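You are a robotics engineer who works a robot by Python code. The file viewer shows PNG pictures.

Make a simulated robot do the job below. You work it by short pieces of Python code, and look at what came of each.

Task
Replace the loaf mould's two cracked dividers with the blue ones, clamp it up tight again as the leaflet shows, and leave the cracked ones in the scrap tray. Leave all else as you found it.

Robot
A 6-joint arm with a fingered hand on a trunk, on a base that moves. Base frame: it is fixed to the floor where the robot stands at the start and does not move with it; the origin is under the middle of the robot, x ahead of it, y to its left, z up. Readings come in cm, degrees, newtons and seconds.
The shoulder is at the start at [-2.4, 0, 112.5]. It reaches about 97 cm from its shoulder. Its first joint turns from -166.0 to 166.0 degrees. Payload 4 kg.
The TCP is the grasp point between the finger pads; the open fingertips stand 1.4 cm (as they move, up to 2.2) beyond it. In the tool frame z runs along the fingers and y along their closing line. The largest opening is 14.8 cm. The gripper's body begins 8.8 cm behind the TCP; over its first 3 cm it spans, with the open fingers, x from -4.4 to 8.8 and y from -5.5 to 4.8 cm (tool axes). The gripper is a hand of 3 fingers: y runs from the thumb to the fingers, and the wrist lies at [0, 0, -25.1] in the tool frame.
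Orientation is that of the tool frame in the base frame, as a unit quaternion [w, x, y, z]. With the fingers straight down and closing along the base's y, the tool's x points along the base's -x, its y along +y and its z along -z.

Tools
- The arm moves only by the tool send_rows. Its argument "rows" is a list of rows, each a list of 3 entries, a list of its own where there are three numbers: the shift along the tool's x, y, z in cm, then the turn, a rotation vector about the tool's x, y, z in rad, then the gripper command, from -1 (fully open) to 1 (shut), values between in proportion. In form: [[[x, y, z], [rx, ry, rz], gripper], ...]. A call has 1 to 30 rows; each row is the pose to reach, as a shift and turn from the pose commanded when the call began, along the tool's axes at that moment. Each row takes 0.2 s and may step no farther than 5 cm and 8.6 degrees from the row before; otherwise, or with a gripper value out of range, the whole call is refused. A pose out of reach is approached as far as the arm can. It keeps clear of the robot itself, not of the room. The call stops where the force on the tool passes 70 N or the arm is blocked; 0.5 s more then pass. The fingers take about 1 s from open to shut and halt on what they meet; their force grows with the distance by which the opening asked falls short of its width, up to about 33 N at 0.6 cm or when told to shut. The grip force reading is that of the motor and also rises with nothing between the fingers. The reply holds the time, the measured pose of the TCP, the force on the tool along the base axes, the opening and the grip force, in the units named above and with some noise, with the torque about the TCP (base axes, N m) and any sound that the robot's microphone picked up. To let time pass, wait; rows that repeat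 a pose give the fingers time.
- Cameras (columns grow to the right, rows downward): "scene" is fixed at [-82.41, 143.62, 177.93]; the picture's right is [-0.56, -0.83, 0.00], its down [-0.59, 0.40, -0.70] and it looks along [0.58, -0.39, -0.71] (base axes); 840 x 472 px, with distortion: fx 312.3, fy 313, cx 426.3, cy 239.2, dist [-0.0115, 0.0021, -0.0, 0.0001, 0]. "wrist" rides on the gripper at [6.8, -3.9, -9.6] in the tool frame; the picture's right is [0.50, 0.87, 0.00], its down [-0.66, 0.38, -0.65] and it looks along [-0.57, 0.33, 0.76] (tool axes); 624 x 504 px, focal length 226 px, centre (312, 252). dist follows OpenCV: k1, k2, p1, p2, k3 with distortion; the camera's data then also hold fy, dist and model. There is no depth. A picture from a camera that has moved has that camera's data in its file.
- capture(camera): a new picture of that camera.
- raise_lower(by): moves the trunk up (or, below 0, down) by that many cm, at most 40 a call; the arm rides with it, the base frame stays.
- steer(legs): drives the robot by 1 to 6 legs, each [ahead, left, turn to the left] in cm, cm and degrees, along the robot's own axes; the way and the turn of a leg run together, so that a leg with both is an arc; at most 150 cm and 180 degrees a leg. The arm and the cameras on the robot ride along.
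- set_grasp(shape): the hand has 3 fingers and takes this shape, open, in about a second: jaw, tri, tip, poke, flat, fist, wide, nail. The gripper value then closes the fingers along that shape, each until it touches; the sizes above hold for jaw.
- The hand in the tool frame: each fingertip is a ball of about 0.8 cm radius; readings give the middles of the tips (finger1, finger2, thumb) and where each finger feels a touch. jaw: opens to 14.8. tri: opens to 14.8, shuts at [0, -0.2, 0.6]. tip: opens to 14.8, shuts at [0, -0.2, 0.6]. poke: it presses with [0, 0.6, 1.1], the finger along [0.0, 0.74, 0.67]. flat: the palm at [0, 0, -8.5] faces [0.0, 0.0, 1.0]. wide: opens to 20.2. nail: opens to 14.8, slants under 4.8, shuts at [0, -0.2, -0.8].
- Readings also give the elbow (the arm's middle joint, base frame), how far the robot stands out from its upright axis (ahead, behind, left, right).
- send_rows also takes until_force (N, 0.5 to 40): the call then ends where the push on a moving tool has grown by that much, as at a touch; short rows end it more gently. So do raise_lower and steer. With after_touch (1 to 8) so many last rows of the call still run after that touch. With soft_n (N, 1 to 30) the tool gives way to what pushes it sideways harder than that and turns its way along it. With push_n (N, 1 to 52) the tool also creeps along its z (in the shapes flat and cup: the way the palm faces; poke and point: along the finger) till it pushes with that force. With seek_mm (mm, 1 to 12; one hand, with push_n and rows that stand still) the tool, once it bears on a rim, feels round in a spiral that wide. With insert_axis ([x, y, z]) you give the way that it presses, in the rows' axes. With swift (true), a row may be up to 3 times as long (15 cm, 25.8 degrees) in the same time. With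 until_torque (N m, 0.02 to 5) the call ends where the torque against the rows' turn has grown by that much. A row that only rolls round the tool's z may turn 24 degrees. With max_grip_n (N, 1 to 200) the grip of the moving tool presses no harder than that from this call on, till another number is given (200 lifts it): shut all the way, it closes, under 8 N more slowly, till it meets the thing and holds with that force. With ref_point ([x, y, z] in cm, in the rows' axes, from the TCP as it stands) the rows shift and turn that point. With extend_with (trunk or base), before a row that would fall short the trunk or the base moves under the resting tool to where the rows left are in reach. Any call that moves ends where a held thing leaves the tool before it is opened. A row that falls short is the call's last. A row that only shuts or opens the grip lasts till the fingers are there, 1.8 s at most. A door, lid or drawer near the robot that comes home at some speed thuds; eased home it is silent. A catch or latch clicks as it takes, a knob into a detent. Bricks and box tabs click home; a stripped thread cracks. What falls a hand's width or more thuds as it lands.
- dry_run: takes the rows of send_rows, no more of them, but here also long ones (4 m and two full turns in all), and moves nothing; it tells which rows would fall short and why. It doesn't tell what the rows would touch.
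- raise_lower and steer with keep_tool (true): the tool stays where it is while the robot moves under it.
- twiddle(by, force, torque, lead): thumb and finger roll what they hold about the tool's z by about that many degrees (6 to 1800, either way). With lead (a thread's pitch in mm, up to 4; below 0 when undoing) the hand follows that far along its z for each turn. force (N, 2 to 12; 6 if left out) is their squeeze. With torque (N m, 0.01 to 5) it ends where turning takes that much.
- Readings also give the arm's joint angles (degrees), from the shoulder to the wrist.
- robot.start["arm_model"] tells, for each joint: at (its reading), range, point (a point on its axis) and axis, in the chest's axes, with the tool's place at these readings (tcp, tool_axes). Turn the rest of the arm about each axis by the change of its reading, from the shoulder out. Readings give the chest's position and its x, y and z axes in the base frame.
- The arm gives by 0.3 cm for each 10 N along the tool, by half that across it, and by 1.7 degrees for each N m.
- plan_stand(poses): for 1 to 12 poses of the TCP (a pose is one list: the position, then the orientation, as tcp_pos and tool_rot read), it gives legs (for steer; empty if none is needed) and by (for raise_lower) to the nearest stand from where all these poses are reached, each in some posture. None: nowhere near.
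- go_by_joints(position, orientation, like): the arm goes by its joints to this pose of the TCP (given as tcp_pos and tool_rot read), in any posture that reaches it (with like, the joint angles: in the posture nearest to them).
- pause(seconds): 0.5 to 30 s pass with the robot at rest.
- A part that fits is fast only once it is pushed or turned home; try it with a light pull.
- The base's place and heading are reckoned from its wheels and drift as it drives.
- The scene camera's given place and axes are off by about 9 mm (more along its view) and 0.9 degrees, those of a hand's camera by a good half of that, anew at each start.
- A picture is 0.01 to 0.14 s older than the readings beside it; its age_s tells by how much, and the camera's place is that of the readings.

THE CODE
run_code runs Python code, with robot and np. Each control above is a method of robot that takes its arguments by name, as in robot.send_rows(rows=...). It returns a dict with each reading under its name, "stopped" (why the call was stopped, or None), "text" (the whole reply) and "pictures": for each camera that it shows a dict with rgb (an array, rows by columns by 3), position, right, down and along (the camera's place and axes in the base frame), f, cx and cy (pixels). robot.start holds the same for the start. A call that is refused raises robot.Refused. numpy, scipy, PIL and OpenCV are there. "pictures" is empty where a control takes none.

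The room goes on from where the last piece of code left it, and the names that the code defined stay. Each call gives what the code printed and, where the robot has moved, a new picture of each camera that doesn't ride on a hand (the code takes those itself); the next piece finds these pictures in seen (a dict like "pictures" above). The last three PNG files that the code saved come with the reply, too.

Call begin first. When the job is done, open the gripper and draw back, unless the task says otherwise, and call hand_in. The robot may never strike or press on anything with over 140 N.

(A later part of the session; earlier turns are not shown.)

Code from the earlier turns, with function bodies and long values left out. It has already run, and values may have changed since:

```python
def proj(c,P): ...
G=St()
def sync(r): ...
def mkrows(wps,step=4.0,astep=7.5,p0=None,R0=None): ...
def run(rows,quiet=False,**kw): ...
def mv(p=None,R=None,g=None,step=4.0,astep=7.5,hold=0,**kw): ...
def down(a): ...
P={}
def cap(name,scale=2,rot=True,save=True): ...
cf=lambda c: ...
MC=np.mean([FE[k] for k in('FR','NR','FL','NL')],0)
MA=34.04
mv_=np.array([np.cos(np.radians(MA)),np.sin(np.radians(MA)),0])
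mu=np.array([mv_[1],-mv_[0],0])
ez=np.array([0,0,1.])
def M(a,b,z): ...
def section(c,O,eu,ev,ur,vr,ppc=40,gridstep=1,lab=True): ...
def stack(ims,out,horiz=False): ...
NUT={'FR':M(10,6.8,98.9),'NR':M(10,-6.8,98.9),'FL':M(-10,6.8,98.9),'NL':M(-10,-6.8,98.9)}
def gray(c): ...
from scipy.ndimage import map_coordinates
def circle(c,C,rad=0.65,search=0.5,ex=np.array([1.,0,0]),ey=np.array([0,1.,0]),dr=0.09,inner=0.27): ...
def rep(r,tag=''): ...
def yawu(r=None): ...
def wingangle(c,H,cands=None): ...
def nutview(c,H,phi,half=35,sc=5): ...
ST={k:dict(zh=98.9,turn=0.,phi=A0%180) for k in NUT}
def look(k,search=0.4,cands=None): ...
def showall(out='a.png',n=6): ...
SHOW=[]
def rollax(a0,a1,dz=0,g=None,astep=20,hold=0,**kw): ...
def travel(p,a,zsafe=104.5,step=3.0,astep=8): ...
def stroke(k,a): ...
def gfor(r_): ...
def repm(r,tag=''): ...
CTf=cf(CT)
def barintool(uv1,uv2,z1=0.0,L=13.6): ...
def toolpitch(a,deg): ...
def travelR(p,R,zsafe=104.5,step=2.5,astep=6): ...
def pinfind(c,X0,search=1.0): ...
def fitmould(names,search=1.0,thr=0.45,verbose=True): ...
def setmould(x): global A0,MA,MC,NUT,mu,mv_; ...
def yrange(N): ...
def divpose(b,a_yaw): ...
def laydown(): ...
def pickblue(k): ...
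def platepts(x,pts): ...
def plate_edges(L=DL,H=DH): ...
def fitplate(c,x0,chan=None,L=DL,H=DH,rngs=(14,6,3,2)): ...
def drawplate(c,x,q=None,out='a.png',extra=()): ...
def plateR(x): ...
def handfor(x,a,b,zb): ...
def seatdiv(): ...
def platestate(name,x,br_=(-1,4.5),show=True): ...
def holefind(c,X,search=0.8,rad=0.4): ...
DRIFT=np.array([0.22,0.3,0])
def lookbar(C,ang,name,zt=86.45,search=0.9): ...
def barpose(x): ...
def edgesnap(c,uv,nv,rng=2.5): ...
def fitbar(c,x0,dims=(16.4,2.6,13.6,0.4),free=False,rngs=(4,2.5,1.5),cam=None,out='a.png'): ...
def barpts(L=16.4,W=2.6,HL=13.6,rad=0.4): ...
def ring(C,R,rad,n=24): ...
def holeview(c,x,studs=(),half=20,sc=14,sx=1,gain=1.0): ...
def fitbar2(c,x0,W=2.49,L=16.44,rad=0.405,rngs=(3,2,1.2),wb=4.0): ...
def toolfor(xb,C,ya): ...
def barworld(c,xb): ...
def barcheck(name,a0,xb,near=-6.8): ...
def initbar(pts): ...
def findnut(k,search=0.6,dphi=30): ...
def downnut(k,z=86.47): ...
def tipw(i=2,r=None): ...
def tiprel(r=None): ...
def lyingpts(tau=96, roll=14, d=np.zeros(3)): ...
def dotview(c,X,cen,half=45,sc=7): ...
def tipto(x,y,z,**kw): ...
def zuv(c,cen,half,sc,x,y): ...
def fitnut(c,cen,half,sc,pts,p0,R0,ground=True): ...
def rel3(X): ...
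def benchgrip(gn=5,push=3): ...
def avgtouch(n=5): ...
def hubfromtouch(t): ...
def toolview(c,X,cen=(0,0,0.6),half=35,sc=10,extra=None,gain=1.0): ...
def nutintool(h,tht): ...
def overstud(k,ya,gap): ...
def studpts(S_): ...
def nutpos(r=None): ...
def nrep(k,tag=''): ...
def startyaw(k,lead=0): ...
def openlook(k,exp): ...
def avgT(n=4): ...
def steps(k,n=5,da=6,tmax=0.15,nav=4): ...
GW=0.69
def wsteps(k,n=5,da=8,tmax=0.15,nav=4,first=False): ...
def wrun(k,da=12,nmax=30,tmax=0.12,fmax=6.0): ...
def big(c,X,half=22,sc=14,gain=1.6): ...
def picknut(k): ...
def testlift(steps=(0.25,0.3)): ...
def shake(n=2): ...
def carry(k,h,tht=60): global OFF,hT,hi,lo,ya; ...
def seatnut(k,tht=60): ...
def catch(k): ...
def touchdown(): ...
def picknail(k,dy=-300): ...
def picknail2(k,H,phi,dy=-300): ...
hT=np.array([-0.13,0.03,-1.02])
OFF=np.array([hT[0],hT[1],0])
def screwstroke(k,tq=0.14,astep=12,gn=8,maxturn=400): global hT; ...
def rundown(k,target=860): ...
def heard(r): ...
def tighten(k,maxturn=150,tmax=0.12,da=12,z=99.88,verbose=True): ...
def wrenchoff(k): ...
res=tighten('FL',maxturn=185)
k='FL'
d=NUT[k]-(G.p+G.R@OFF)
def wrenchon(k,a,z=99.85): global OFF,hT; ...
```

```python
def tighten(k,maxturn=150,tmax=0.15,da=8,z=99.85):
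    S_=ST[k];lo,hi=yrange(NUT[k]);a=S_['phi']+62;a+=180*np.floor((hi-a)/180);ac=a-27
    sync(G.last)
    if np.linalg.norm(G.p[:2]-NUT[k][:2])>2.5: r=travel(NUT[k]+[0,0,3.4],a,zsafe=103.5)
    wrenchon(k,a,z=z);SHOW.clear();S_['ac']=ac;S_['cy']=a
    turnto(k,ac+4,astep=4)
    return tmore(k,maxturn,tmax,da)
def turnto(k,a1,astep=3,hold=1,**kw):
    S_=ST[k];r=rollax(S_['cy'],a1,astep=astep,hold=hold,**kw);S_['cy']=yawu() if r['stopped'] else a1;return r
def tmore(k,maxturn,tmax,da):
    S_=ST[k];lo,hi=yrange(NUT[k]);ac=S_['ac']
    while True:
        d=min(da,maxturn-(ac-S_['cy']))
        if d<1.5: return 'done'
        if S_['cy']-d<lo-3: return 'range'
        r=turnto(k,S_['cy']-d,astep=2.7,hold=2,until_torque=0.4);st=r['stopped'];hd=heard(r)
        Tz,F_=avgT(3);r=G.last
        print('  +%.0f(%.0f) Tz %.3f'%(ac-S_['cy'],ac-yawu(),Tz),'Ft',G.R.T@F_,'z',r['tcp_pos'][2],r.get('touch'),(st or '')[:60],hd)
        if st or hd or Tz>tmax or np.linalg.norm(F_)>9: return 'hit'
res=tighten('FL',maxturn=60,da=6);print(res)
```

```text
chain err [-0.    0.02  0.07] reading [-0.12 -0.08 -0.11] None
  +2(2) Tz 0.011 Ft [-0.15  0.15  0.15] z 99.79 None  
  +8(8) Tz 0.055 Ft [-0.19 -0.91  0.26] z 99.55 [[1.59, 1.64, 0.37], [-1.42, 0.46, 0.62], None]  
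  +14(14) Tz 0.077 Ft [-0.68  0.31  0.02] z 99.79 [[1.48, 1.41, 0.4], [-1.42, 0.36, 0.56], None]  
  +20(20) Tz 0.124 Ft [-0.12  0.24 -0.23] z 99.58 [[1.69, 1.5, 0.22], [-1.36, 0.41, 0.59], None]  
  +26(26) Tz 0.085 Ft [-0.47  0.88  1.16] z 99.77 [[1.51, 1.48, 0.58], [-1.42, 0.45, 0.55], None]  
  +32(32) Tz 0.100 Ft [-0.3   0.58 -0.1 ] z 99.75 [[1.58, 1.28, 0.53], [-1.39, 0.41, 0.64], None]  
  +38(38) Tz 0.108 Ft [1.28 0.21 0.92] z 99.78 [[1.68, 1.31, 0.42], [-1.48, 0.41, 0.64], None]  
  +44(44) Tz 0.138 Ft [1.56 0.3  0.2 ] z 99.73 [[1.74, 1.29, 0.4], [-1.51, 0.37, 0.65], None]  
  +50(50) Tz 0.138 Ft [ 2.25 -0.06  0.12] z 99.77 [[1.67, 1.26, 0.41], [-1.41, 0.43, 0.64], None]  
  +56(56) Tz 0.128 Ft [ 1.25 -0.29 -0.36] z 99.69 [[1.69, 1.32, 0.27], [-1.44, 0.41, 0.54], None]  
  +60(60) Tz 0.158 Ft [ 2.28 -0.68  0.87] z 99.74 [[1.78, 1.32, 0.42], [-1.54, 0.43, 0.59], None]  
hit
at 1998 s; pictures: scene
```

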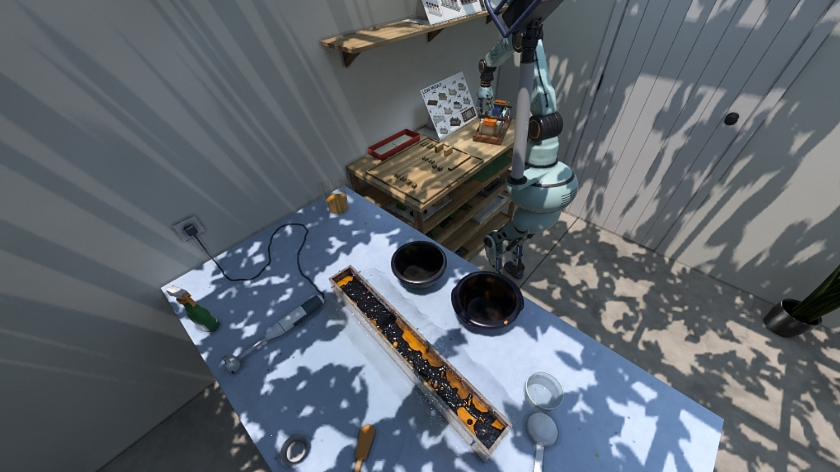

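```python
def wrenchoff(k):
    S_=ST[k];exp=S_['phi']-(S_['ac']-S_['cy'])
    r=turnto(k,S_['cy']+20,astep=3,hold=1)
    r=run(mkrows([(G.p+[0,0,2.0],G.R,G.g)],0.5)+[(G.p+[0,0,2.0],G.R,0.3)]*3,quiet=True)
    c,H,s_,w_=look(k,search=0.3,cands=exp+np.arange(-15,41,1.));SHOW.pop()
    d=S_['phi']-w_[0];S_['turn']+=d;S_['zh']=98.9;S_['phi']=w_[0]%180
    print(k,'lag %.0f'%(w_[0]-exp),np.array(w_[1:]),{a:round(float(b),1) for a,b in S_.items()},'hub',(H-NUT[k])[:2],'sc %.1f'%s_)
    SHOW.append(nutview(c,H,w_[0],sc=6))
wrenchoff('FL');showall('b.png')
res=tighten('NL',maxturn=150,tmax=0.145,da=10);print(res)
wrenchoff('NL');showall()
```

```text
FL lag 16 [4.77 2.14] {'zh': 98.9, 'turn': 1193.0, 'phi': 105.0, 'ac': 4.0, 'cy': -36.0} hub [-0.29 -0.13] sc 8.6
  chain err [-0.18 -0.03 -0.13] reading [-0.01  0.01  0.01] None
  +6(6) Tz 0.036 Ft [ 0.72 -0.59 -0.21] z 99.89 [[1.51, 1.6, 0.52], [-1.31, 0.39, 0.6], None]  
  +16(16) Tz 0.053 Ft [-0.32 -1.04  0.16] z 99.87 [[1.42, 1.64, 0.63], [-1.36, 0.38, 0.63], None]  
  +26(26) Tz 0.066 Ft [-1.65  0.57 -0.2 ] z 99.96 [[1.29, 1.6, 0.47], [-1.37, 0.4, 0.59], None]  
  +36(36) Tz 0.073 Ft [-1.73  1.81 -0.57] z 99.77 [[1.36, 1.61, 0.5], [-1.45, 0.35, 0.62], None]  
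  +46(46) Tz 0.052 Ft [-0.9   1.3   0.49] z 99.89 [[1.37, 1.6, 0.54], [-1.42, 0.31, 0.58], None]  
  +56(56) Tz 0.084 Ft [ 0.31  2.31 -0.07] z 99.91 [[1.5, 1.6, 0.54], [-1.4, 0.48, 0.58], None]  
  +66(66) Tz 0.078 Ft [ 0.58  1.29 -0.2 ] z 99.79 [[1.52, 1.57, 0.47], [-1.48, 0.41, 0.64], None]  
  +76(76) Tz 0.111 Ft [-0.78  2.93  0.47] z 99.96 [[1.54, 1.58, 0.55], [-1.45, 0.45, 0.57], None]  
  +86(86) Tz 0.095 Ft [-0.53  3.32 -1.24] z 99.71 [[1.46, 1.58, 0.42], [-1.38, 0.38, 0.62], None]  
  +96(96) Tz 0.101 Ft [-1.15  3.76  0.43] z 99.74 [[1.45, 1.59, 0.35], [-1.57, 0.46, 0.61], None]  
  +106(106) Tz 0.102 Ft [-0.58  2.67  1.39] z 99.89 [[1.48, 1.5, 0.46], [-1.37, 0.3, 0.57], None]  
  +116(116) Tz 0.124 Ft [ 0.25  2.97 -0.31] z 99.88 [[1.55, 1.52, 0.45], [-1.44, 0.5, 0.59], None]  
  +126(126) Tz 0.162 Ft [ 0.78  3.57 -0.65] z 99.83 [[1.54, 1.49, 0.36], [-1.43, 0.48, 0.63], None]  
hit
NL lag 10 [3.55 2.23] {'zh': 98.9, 'turn': 1203.1, 'phi': 109.9, 'ac': -99.1, 'cy': -205.1} hub [-0.01 -0.11] sc 15.4
at 2054 s; pictures: scene, b.png, a.png
```

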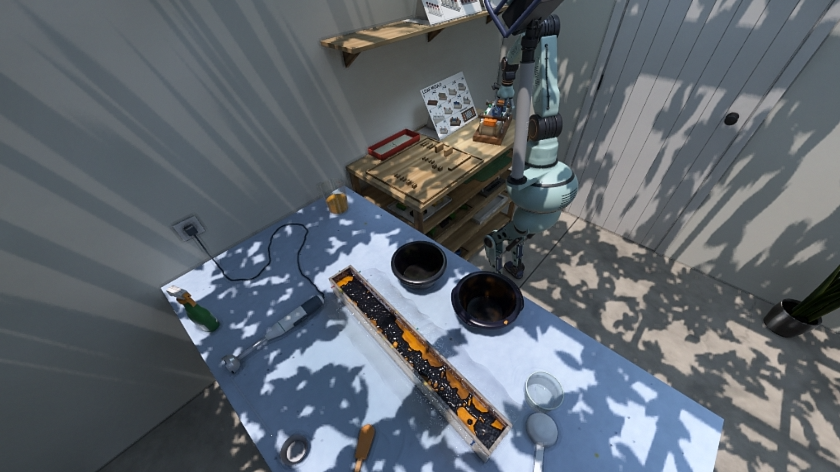

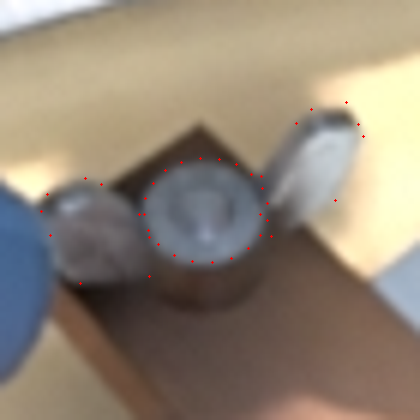

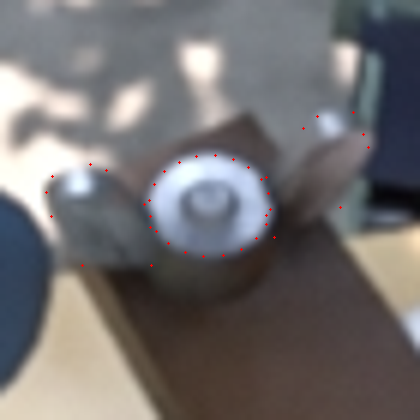

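```python
res=tighten('NR',maxturn=185,tmax=0.13,da=24);print(res);wrenchoff('NR');im=SHOW.pop()
res=tighten('FR',maxturn=195,tmax=0.13,da=24);print(res);wrenchoff('FR');SHOW.insert(0,im);showall()
```

```text
chain err [-0.01  0.04 -0.11] reading [0.09 0.   0.04] None
  +20(20) Tz 0.024 Ft [ 0.32  0.23 -1.23] z 99.61 [[1.32, 1.4, 0.93], [-1.39, 0.39, 0.64], None]  
  +44(44) Tz 0.032 Ft [-0.53  1.91 -0.06] z 99.75 [None, [-1.36, 0.47, 0.59], None]  
  +68(68) Tz 0.007 Ft [-1.12  1.43  0.57] z 99.96 [None, [-1.41, 0.38, 0.62], None]  
  +92(92) Tz 0.034 Ft [-0.78  1.24  0.64] z 99.82 [None, [-1.43, 0.42, 0.6], None]  
  +116(116) Tz 0.029 Ft [0.15 0.42 0.39] z 99.73 [[1.41, 1.74, 0.45], [-1.28, 0.43, 0.6], None]  
  +140(140) Tz 0.036 Ft [ 0.03 -0.03  0.41] z 99.75 [[1.48, 1.54, 0.47], [-1.24, 0.4, 0.64], None]  
  +164(164) Tz 0.031 Ft [0.29 0.04 0.12] z 99.81 [[1.42, 1.66, 0.45], [-1.32, 0.4, 0.6], None]  
  +185(185) Tz 0.025 Ft [-0.22 -0.12 -0.14] z 99.74 [[1.43, 1.62, 0.58], [-1.25, 0.41, 0.58], None]  
done
NR lag 5 [5.19 2.03] {'zh': 98.9, 'turn': 1027.0, 'phi': 67.0, 'ac': -78.0, 'cy': -243.0} hub [0.06 0.01] sc 14.3
  chain err [-0.12 -0.1   0.02] reading [ 0.16 -0.04 -0.08] None
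  +20(20) Tz 0.045 Ft [ 0.92 -2.21  0.13] z 100.01 [[1.35, 1.57, 0.52], None, None]  
  +44(44) Tz 0.030 Ft [ 0.68 -1.61 -0.52] z 99.94 [[1.56, 1.59, 0.5], None, None]  
  +68(68) Tz 0.035 Ft [-0.17 -1.29  0.2 ] z 99.97 [[1.42, 1.65, 0.38], None, None]  
  +92(92) Tz 0.038 Ft [ 1.64 -1.55 -0.59] z 99.81 [[1.4, 1.63, 0.46], None, None]  
  +116(116) Tz 0.036 Ft [ 0.07 -0.02  0.48] z 99.96 [[1.35, 1.62, 0.5], [-1.45, 0.38, 0.64], None]  
  +140(140) Tz 0.042 Ft [-0.22  0.27 -0.41] z 99.85 [[1.39, 1.57, 0.45], [-1.3, 0.48, 0.58], None]  
  +164(164) Tz 0.043 Ft [0.01 1.16 1.07] z 100.08 [[1.42, 1.72, 0.52], [-1.33, 0.4, 0.61], None]  
  +188(188) Tz 0.024 Ft [-1.06  0.06 -0.18] z 99.82 [[1.37, 1.64, 0.51], [-1.35, 0.41, 0.64], None]  
  +195(195) Tz 0.043 Ft [-0.35  0.7  -0.08] z 100.05 [[1.31, 1.58, 0.48], [-1.43, 0.37, 0.58], None]  
done
FR lag 4 [4.82 2.37] {'zh': 98.9, 'turn': 1052.2, 'phi': 55.8, 'ac': -78.2, 'cy': -253.2} hub [0.12 0.06] sc 10.9
at 2151 s; pictures: scene, a.png
```

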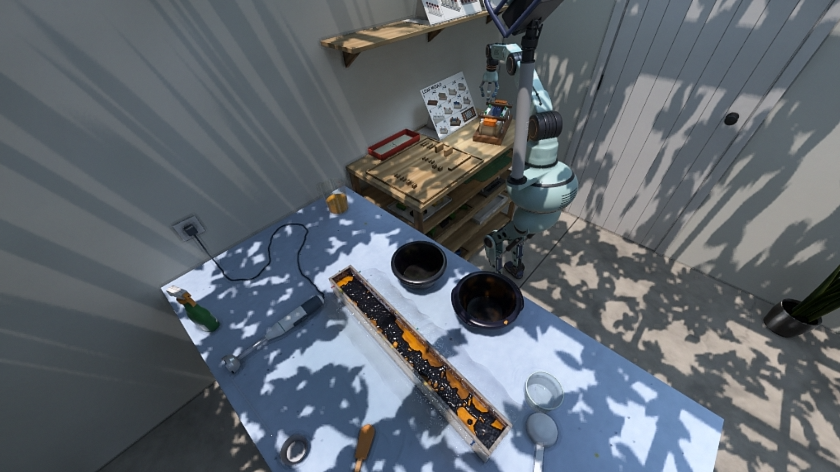

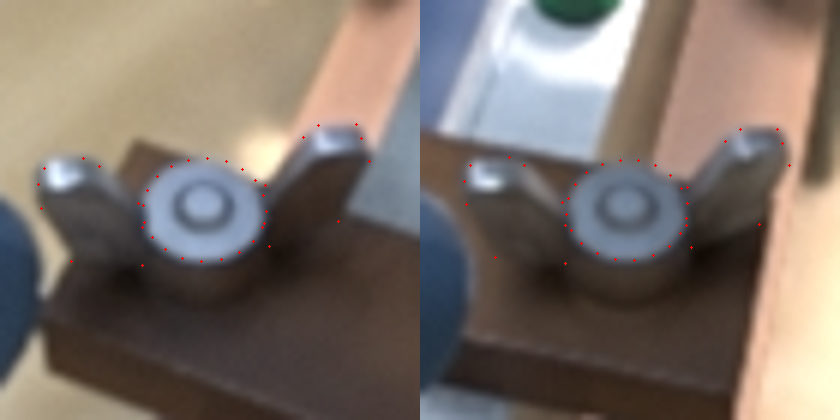

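```python
res=tighten('NR',maxturn=175,tmax=0.145,da=12);print(res);wrenchoff('NR');im=SHOW.pop()
res=tighten('FR',maxturn=175,tmax=0.145,da=12);print(res);wrenchoff('FR');SHOW.insert(0,im);showall()
```

```text
chain err [-0.05  0.03  0.08] reading [ 0.07 -0.03  0.05] None
  +8(8) Tz 0.048 Ft [ 0.26 -0.08 -0.39] z 100.07 [[1.37, 1.54, 0.5], [-1.3, 0.49, 0.54], None]  
  +20(20) Tz 0.035 Ft [ 1.26 -1.63 -0.65] z 100.01 [[1.42, 1.62, 0.5], None, None]  
  +32(32) Tz 0.037 Ft [ 1.   -1.75  0.07] z 99.83 [[1.41, 1.6, 0.49], None, None]  
  +44(44) Tz 0.033 Ft [ 0.4  -1.04 -0.19] z 99.82 [[1.34, 1.57, 0.55], [-1.28, 0.44, 0.55], None]  
  +56(56) Tz 0.011 Ft [ 0.92 -0.99 -0.19] z 99.91 [[1.39, 1.53, 0.48], [-1.31, 0.39, 0.59], None]  
  +68(68) Tz 0.043 Ft [-0.32 -1.69  0.29] z 99.93 [[1.44, 1.51, 0.59], [-1.33, 0.41, 0.59], None]  
  +80(80) Tz 0.066 Ft [ 0.39  0.15 -0.24] z 99.9 [[1.41, 1.63, 0.56], [-1.38, 0.42, 0.68], None]  
  +92(92) Tz 0.053 Ft [ 0.03  0.79 -0.64] z 99.8 [[1.4, 1.64, 0.5], [-1.41, 0.39, 0.65], None]  
  +104(104) Tz 0.042 Ft [ 0.1  -0.33  1.08] z 99.85 [[1.46, 1.64, 0.55], [-1.44, 0.42, 0.58], None]  
  +116(116) Tz 0.056 Ft [-0.24  0.71  0.55] z 99.99 [[1.35, 1.54, 0.64], [-1.37, 0.44, 0.58], None]  
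  +128(128) Tz 0.070 Ft [-1.04 -0.25  0.18] z 99.81 [[1.38, 1.55, 0.55], [-1.36, 0.35, 0.61], None]  
  +140(140) Tz 0.076 Ft [-0.25  2.07  0.63] z 99.84 [[1.47, 1.5, 0.53], [-1.38, 0.38, 0.6], None]  
  +152(152) Tz 0.086 Ft [-0.67  3.05  0.17] z 99.82 [[1.5, 1.52, 0.37], [-1.44, 0.53, 0.56], None]  
  +164(164) Tz 0.125 Ft [-0.88  3.53 -0.09] z 99.81 [[1.37, 1.46, 0.48], [-1.53, 0.42, 0.62], None]  
  +175(175) Tz 0.121 Ft [-0.48  4.5   0.25] z 99.95 [[1.51, 1.42, 0.4], [-1.52, 0.48, 0.59], None]  
done
NR lag 14 [4.65 1.56] {'zh': 98.9, 'turn': 1188.0, 'phi': 86.0, 'ac': -78.0, 'cy': -233.0} hub [-0.01 -0.08] sc 14.7
  chain err [ 0.2  -0.08  0.07] reading [ 0.   -0.04 -0.04] None
  +8(8) Tz 0.044 Ft [ 0.63 -0.75 -0.05] z 99.8 [[1.39, 1.6, 0.46], [-1.32, 0.29, 0.65], None]  
  +20(20) Tz 0.039 Ft [ 0.42 -1.34  0.74] z 99.83 [[1.41, 1.53, 0.47], [-1.28, 0.27, 0.58], None]  
  +32(32) Tz 0.026 Ft [ 0.06 -1.07 -0.05] z 99.69 [[1.47, 1.56, 0.48], [-1.25, 0.41, 0.58], None]  
  +44(44) Tz 0.042 Ft [0.14 0.32 0.56] z 99.79 [[1.38, 1.64, 0.45], [-1.33, 0.38, 0.6], None]  
  +56(56) Tz 0.043 Ft [ 0.76  1.19 -0.66] z 99.7 [[1.53, 1.7, 0.39], [-1.31, 0.46, 0.64], None]  
  +68(68) Tz 0.035 Ft [ 0.52 -0.33 -0.34] z 99.72 [[1.47, 1.54, 0.54], [-1.36, 0.4, 0.63], None]  
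  +80(80) Tz 0.034 Ft [0.59 0.02 0.6 ] z 99.8 [[1.49, 1.57, 0.56], [-1.47, 0.44, 0.56], None]  
  +92(92) Tz 0.075 Ft [-0.15 -0.47  0.06] z 99.83 [[1.52, 1.63, 0.42], [-1.4, 0.37, 0.62], None]  
  +104(104) Tz 0.083 Ft [-0.7  -0.67  0.4 ] z 99.73 [[1.54, 1.54, 0.51], [-1.41, 0.39, 0.54], None]  
  +116(116) Tz 0.084 Ft [-0.47  0.07  0.58] z 99.76 [[1.42, 1.59, 0.35], [-1.4, 0.37, 0.63], None]  
  +128(128) Tz 0.081 Ft [-0.82 -0.68  2.14] z 99.83 [[1.51, 1.54, 0.43], [-1.36, 0.51, 0.57], None]  
  +140(140) Tz 0.119 Ft [-1.28  2.55 -0.61] z 99.86 [[1.45, 1.64, 0.43], [-1.41, 0.4, 0.54], None]  
  +152(152) Tz 0.166 Ft [-1.71  1.82  0.14] z 99.85 [[1.51, 1.4, 0.39], [-1.56, 0.46, 0.61], None]  
hit
FR lag 9 [3.03 1.92] {'zh': 98.9, 'turn': 1195.2, 'phi': 92.8, 'ac': -89.2, 'cy': -221.2} hub [0.08 0.04] sc 18.2
at 2273 s; pictures: scene, a.png
```

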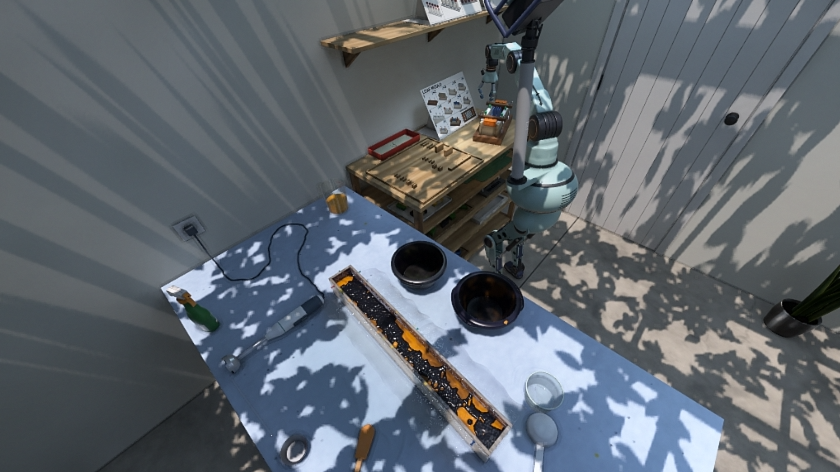

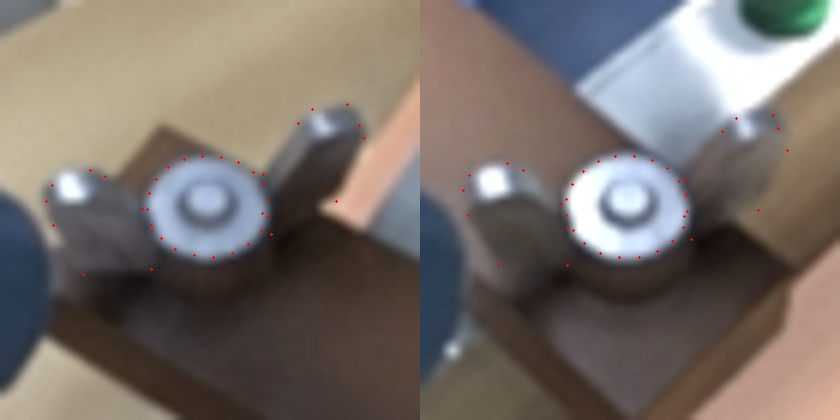

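```python
c0=P['n2'];H0,_=circle(c0,NUT['NL']-DRIFT,search=0.4);rel0=c0['tp']-(NUT['NL']-DRIFT)
def protr(c,H):
    cc=cf(c);th=np.linspace(0,2*np.pi,36,endpoint=False);E=np.stack([np.cos(th),np.sin(th),0*th],1);g_=gray(c).astype(np.float32)
    def S_(X):
        m=proj(cc,X);return map_coordinates(g_,[m[...,1],m[...,0]],order=3,mode='nearest')
    hs=np.arange(-0.05,0.4,0.01);sc=[(S_(H+h*ez+E*0.12)-S_(H+h*ez+E*0.27)).mean() for h in hs];return hs[int(np.argmax(sc))]
ims=[big(c0,H0-0.3*ez,half=18,sc=10,gain=1.4)];print('orig',protr(c0,H0),protr(P['n1'],circle(P['n1'],NUT['NL']-DRIFT,search=0.4)[0]),'overturned',protr(P['v0'],circle(P['v0'],NUT['NL'],search=0.4)[0]))
mv(g=0.4,quiet=True)
for k in('FR','NR','FL','NL'):
    r=travel(NUT[k]+rel0,-56,zsafe=103.5);c=cap('z'+k,save=False);sync(G.last)
    H,s_=circle(c,NUT[k],search=0.35);print(k,'protrusion %.2f'%protr(c,H),'sc %.1f'%s_,wingangle(c,H)[0])
    ims.append(big(c,H-0.3*ez,half=18,sc=10,gain=1.4))
stack([stack(ims[:3],None,True),stack(ims[3:],None,True)],'a.png')
```

```text
orig 0.07000000000000002 0.07000000000000002 overturned 0.17000000000000004
FR protrusion 0.05 sc 10.9 94.0
NR protrusion 0.11 sc 10.8 84.0
FL protrusion 0.08 sc 12.6 102.0
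NL protrusion 0.09 sc 15.1 110.0
at 2287 s; pictures: scene, a.png
```

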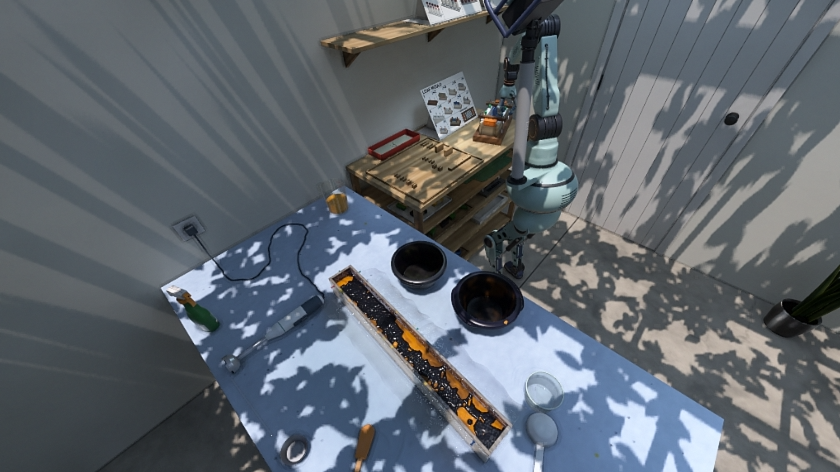

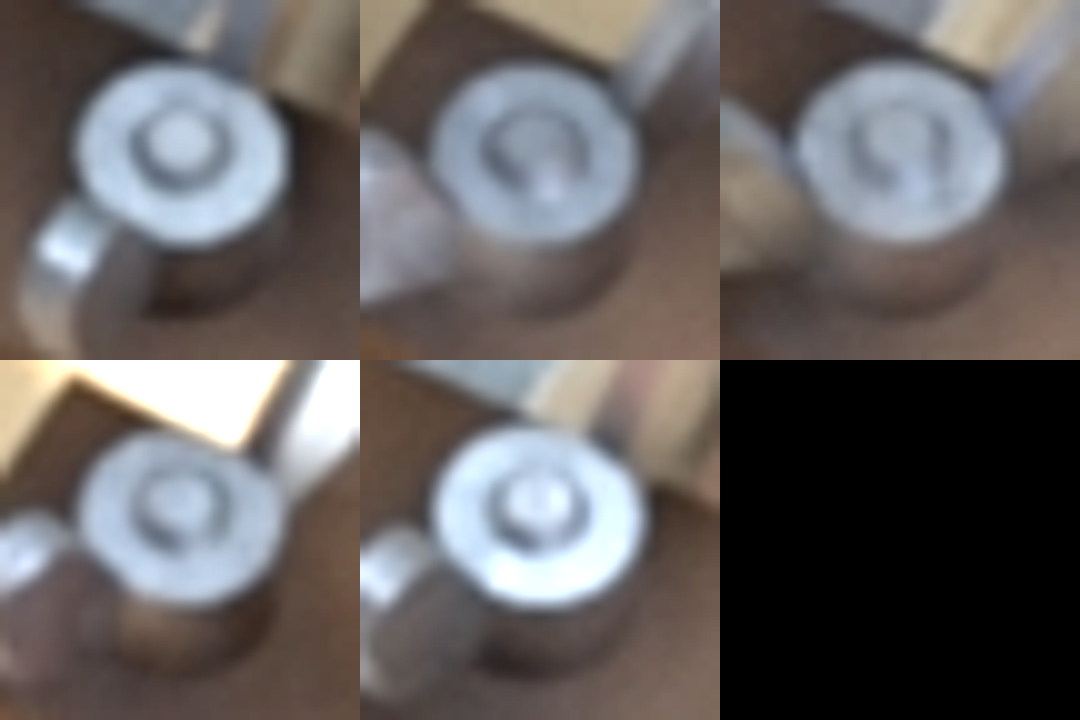

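```python
GW=0.735;OY=0.87
def wrenchon(k,a,z=99.85):
    global OFF,hT
    N=NUT[k];OFF=np.array([0,OY,0]);hT=np.array([0,OY,0.85])
    sync(G.last);a0=yawu();zt=max(101.8,G.p[2])
    rows=mkrows([([G.p[0],G.p[1],zt],down(a0),G.g)],1.0);n=max(1,int(np.ceil(abs(a-a0)/8)));p1=rows[-1][0];p2=np.array([N[0],N[1],101.8])-down(a)@OFF
    n=max(n,int(np.ceil(np.linalg.norm(p2-p1)/2)))
    rows+=[(p1+(p2-p1)*i/n,down(a0+(a-a0)*i/n),GW) for i in range(1,n+1)]+[(p2,down(a),GW)]*4
    r=run(rows,quiet=True,max_grip_n=200);errs=[]
    for zz in(101.6,101.3,101.0,100.7):
        r=mv([p2[0],p2[1],zz],step=0.3,hold=2,quiet=True);errs.append(np.array(r['tcp_pos'])-G.p)
    e=np.mean(errs,0);G.p=G.p+e
    r=mv([p2[0],p2[1],z],step=0.2,hold=2,quiet=True)
    print('  chain err',e,'reading',np.array(r['tcp_pos'])-G.p,r.get('touch'),r['fingertips'])
def tighten(k,maxturn=150,tmax=0.15,da=8,z=99.85):
    S_=ST[k];lo,hi=yrange(NUT[k]);a=S_['phi']+72;a+=180*np.floor((hi-a)/180);ac=a-33
    sync(G.last)
    if np.linalg.norm(G.p[:2]-NUT[k][:2])>2.5: r=travel(NUT[k]+[0,0,3.4],a,zsafe=103.5)
    wrenchon(k,a,z=z);S_['ac']=ac;S_['cy']=a
    turnto(k,ac+2,astep=4)
    return tmore(k,maxturn,tmax,da)
SHOW.clear()
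for k in('NL','FL'):
    res=tighten(k,maxturn=54,tmax=0.185,da=8);print(res);wrenchoff(k)
showall()
```

```text
chain err [-0.08 -0.08 -0.19] reading [0.12 0.14 0.03] None [[1.57, 0.85, 0.57], [-1.48, 0.91, 0.59], [0.02, -1.86, 0.65]]
  +6(6) Tz 0.026 Ft [ 0.42 -1.37  0.31] z 99.84 [[1.39, 1.47, 0.41], [-1.18, 0.3, 0.66], None]  
  +14(14) Tz 0.146 Ft [ 1.17 -3.75  0.09] z 99.9 [[1.51, 1.37, 0.34], [-1.29, 0.39, 0.62], None]  
  +22(22) Tz 0.196 Ft [ 0.51 -2.89  0.01] z 99.91 [[1.36, 1.62, 0.5], [-1.24, 0.4, 0.59], None]  
hit
NL lag 12 [3.41 1.86] {'zh': 98.9, 'turn': 1213.1, 'phi': 99.9, 'ac': -31.1, 'cy': -33.1} hub [-0.08 -0.14] sc 9.8
  chain err [0.08 0.06 0.02] reading [-0.13  0.11 -0.05] None [[1.51, 0.84, 0.62], [-1.58, 0.9, 0.6], [0.01, -1.77, 0.5]]
  +6(6) Tz 0.016 Ft [-0.66  0.54 -0.3 ] z 99.96 [None, [-1.21, 0.26, 0.59], None]  
  +14(14) Tz 0.123 Ft [-0.01  0.05  0.17] z 99.98 [[1.37, 1.36, 0.48], [-1.24, 0.4, 0.59], None]  
  +22(22) Tz 0.181 Ft [-0.88  0.56  0.17] z 99.93 [[1.57, 1.53, 0.41], [-1.26, 0.37, 0.62], None]  
  +30(29) Tz 0.191 Ft [-0.14 -0.2   0.08] z 99.83 [[1.51, 1.43, 0.38], [-1.27, 0.5, 0.58], None]  
hit
FL lag 12 [6.03 1.62] {'zh': 98.9, 'turn': 1211.0, 'phi': 87.0, 'ac': -36.0, 'cy': -46.0} hub [ 0.06 -0.04] sc 9.3
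at 2334 s; pictures: scene, a.png
```

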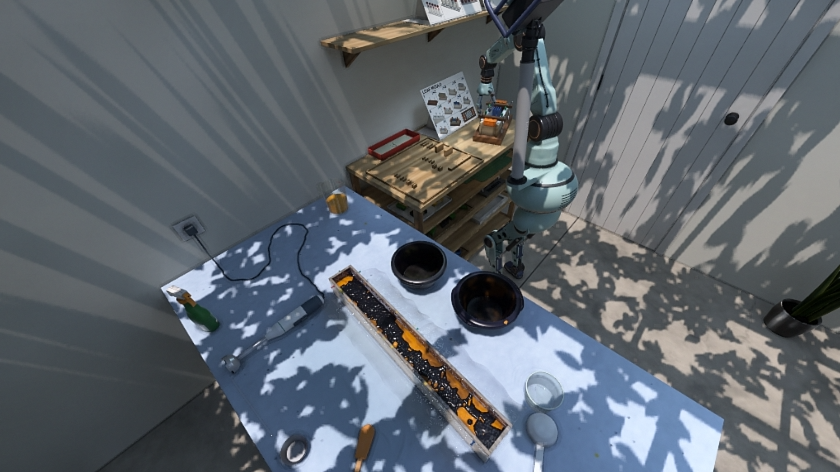

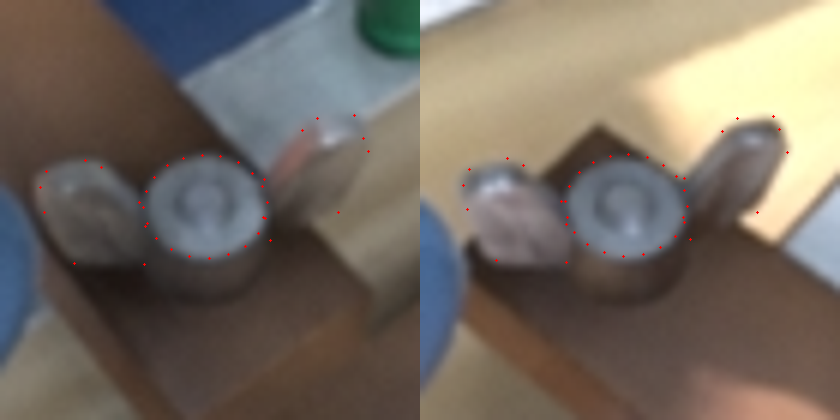

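```python
for k in('NR','FR'):
    res=tighten(k,maxturn=62,tmax=0.185,da=8);print(res);wrenchoff(k)
showall()
```

```text
chain err [ 0.07  0.05 -0.14] reading [-0.08 -0.15 -0.14] None [[1.48, 0.9, 0.5], [-1.5, 0.91, 0.54], [0.01, -1.81, 0.57]]
  +6(6) Tz 0.027 Ft [-0.39  1.8  -0.39] z 99.8 [None, [-1.18, 0.43, 0.64], None]  
  +14(14) Tz 0.084 Ft [-1.64  2.49 -0.2 ] z 99.91 [[1.3, 1.65, 0.44], [-1.42, 0.33, 0.58], None]  
  +22(22) Tz 0.121 Ft [-0.15  2.92  0.33] z 99.94 [[1.53, 1.58, 0.3], [-1.22, 0.46, 0.55], None]  
  +30(30) Tz 0.135 Ft [-0.6   2.69 -0.4 ] z 99.82 [[1.51, 1.69, 0.36], [-1.29, 0.41, 0.6], None]  
  +38(38) Tz 0.167 Ft [-0.06  2.54  0.85] z 99.89 [[1.53, 1.59, 0.4], [-1.34, 0.43, 0.55], None]  
  +46(46) Tz 0.160 Ft [ 0.36  2.4  -0.29] z 99.89 [[1.51, 1.55, 0.37], [-1.24, 0.38, 0.56], None]  
  +54(54) Tz 0.212 Ft [ 0.95  0.74 -2.18] z 99.8 [[1.57, 1.48, 0.33], [-1.33, 0.45, 0.62], None]  
hit
NR lag 12 [3.44 1.11] {'zh': 98.9, 'turn': 1230.0, 'phi': 44.0, 'ac': -55.0, 'cy': -89.0} hub [-0.12 -0.02] sc 6.2
  chain err [-0.05  0.04  0.06] reading [ 0.03 -0.02  0.09] None [[1.47, 0.83, 0.57], [-1.52, 0.81, 0.59], [0.01, -1.83, 0.63]]
  +6(6) Tz 0.048 Ft [-0.58  0.1  -0.64] z 99.85 [[1.37, 1.54, 0.44], [-1.26, 0.36, 0.55], None]  
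  +14(14) Tz 0.122 Ft [-0.2   0.25 -0.04] z 99.73 [[1.39, 1.55, 0.38], [-1.2, 0.42, 0.68], None]  
  +22(22) Tz 0.136 Ft [0.47 0.41 2.18] z 99.79 [[1.47, 1.43, 0.41], [-1.34, 0.38, 0.49], None]  
  +30(29) Tz 0.141 Ft [-0.13  2.17 -0.12] z 99.8 [[1.5, 1.54, 0.33], [-1.31, 0.4, 0.5], None]  
  +38(37) Tz 0.146 Ft [0.44 0.7  0.47] z 99.9 [[1.52, 1.47, 0.38], [-1.32, 0.38, 0.64], None]  
  +46(45) Tz 0.189 Ft [ 0.83 -0.47  0.08] z 99.88 [[1.59, 1.5, 0.3], [-1.29, 0.39, 0.56], None]  
hit
FR lag 12 [3.94 2.2 ] {'zh': 98.9, 'turn': 1229.2, 'phi': 58.8, 'ac': -48.2, 'cy': -74.2} hub [-0.03  0.07] sc 5.1
at 2400 s; pictures: scene, a.png
```

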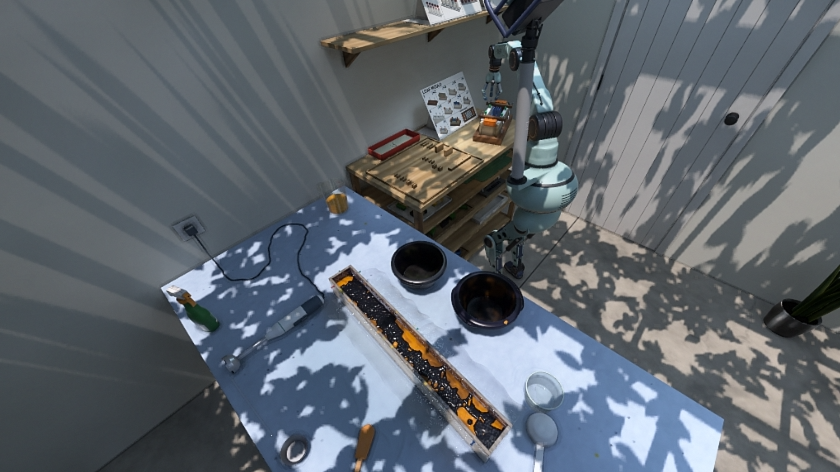

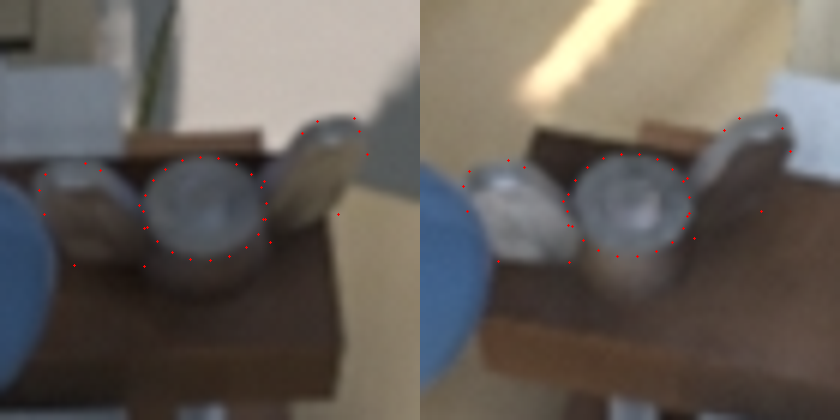

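```python
r=travel(M(0,-13,104.5),MA-15);r=mv(g=0.0,hold=2,quiet=True);c=cap('bars4')
ims=[section(cf(c),M(a,0,0),mv_,ez,(-9,9),(95,100),ppc=50,gridstep=0.5,lab=True) for a in(-8.75,8.75)]
ya=MA-10;T=M(0,-3,123)-down(ya)@CTf['position'];print(T)
r=travel(T,ya);r=mv(g=-1,hold=5,quiet=True);c=cap('top',save=False)
print(fitmould(['top','bars4'],search=0.6),MC,MA)
ims.append(section(cf(c),M(0,0,97.3),mu,mv_,(-19,19),(-11,11),ppc=30,gridstep=0))
stack(ims,'a.png')
```

```text
[ 55.33   6.76 113.78]
top [('p1', 1.0, ((0.11), (0.04))), ('p2', 0.77, ((0.02), (-0.03)))]
bars4 [('p1', 0.56, ((-0.28), (-0.0)))]
[52.75  2.97 33.57] [52.64  2.81  0.  ] 33.99446560629764
at 2411 s; pictures: scene, bars4.png, a.png
```

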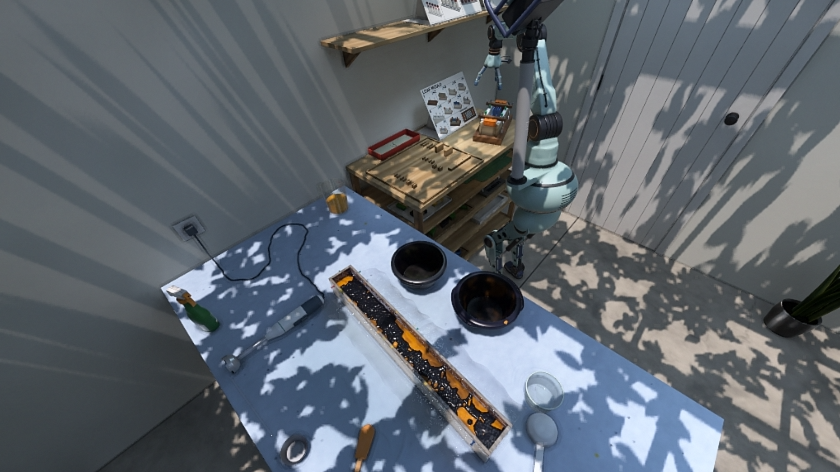

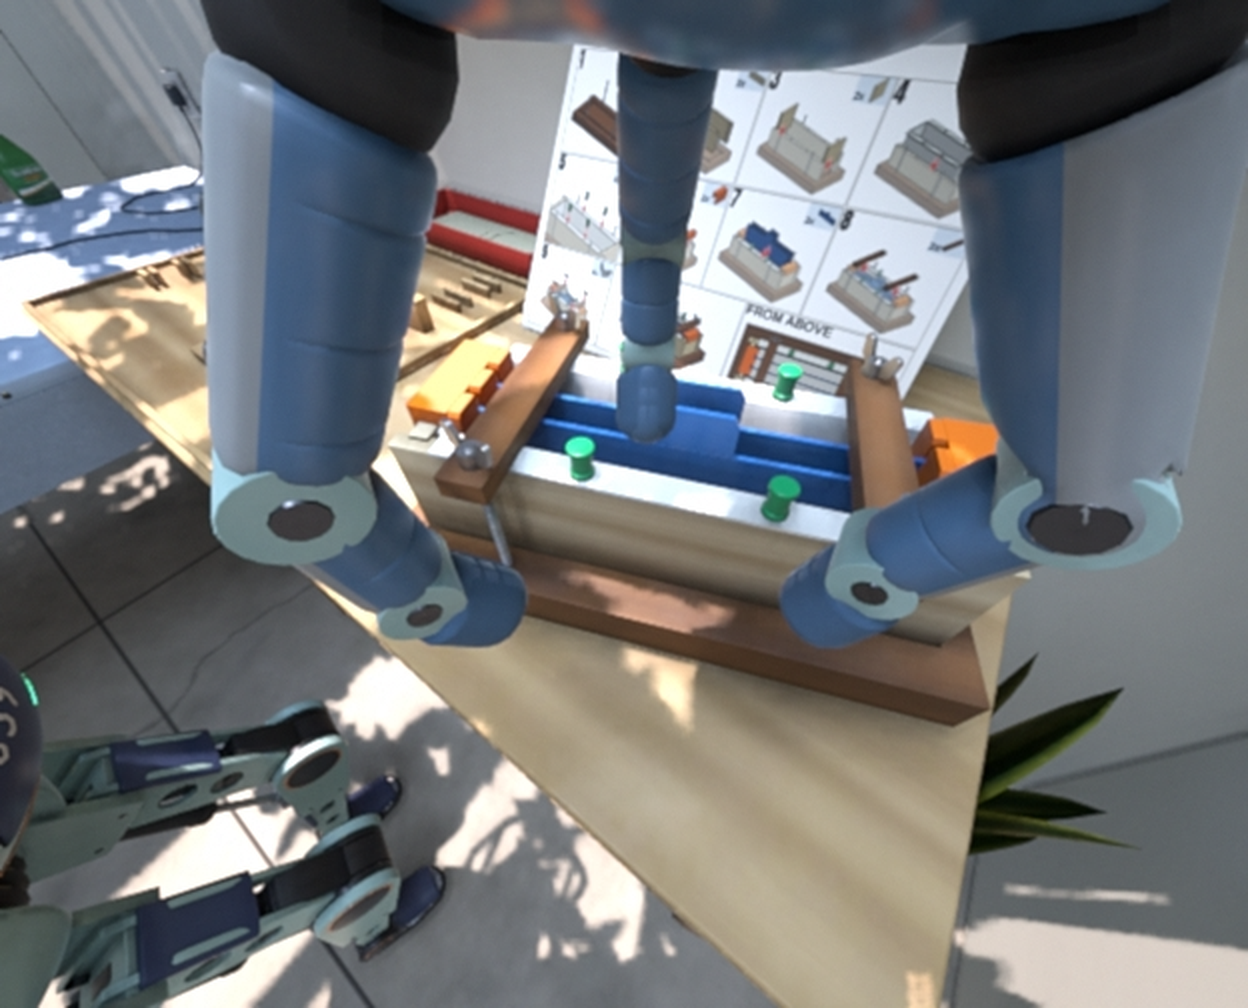

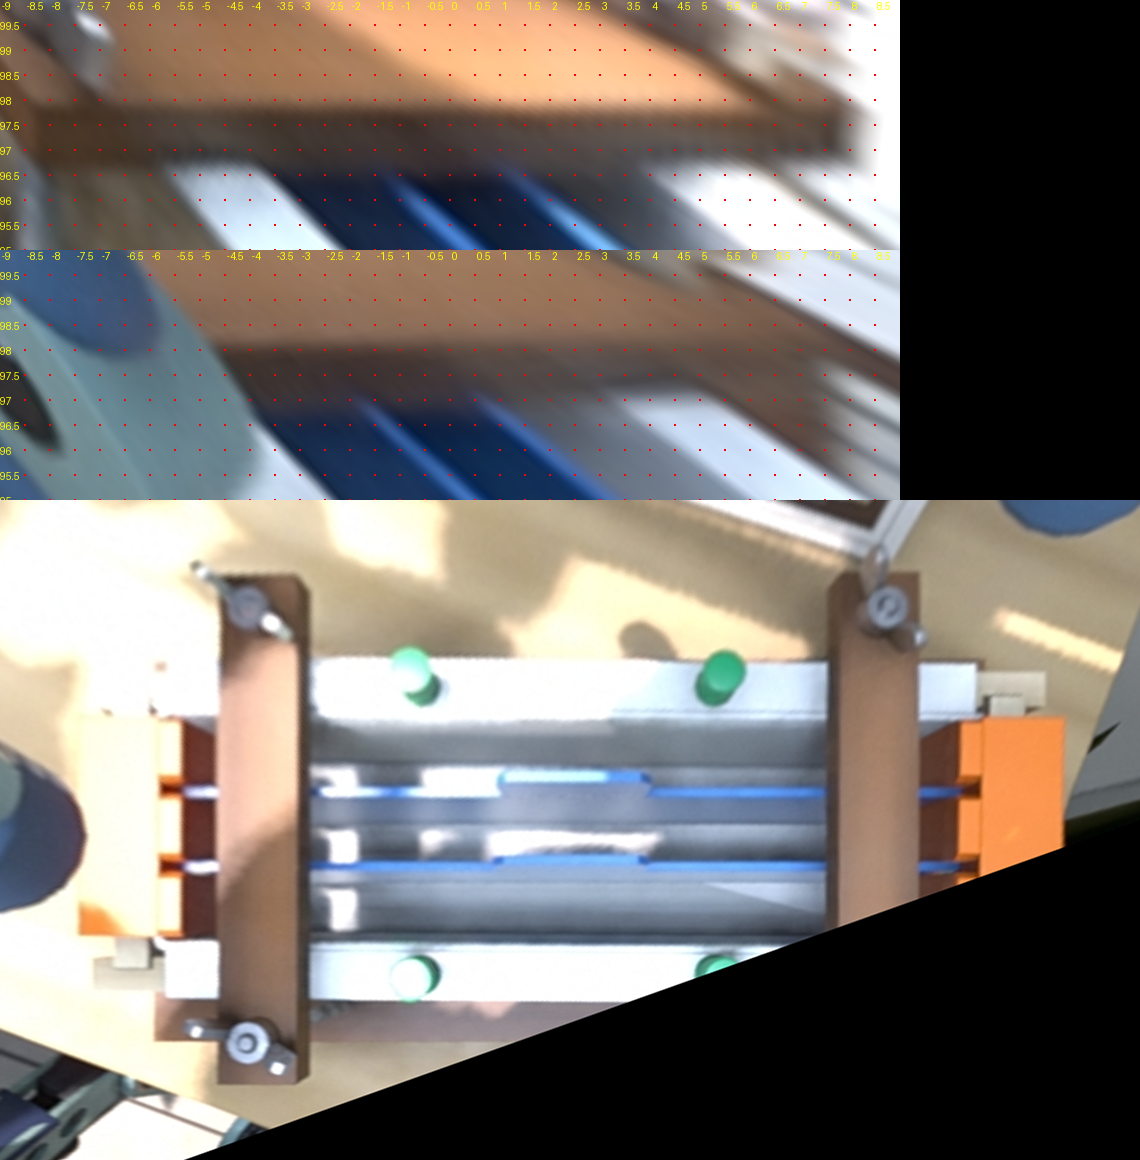

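```python
r=travel([43,42,110],75,zsafe=114);c=cap('tray')
r=travel([36,28,116],0,zsafe=116);rep(r);c=cap('end')
```

```text
pos [36.06, 27.83, 116.19] yaw -0.5 F [-0.38, 0.21, -0.14] T [0.0, 0.05, 0.02] w 14.77 ff 0.0 touch None
at 2418 s; pictures: scene, tray.png, end.png
```

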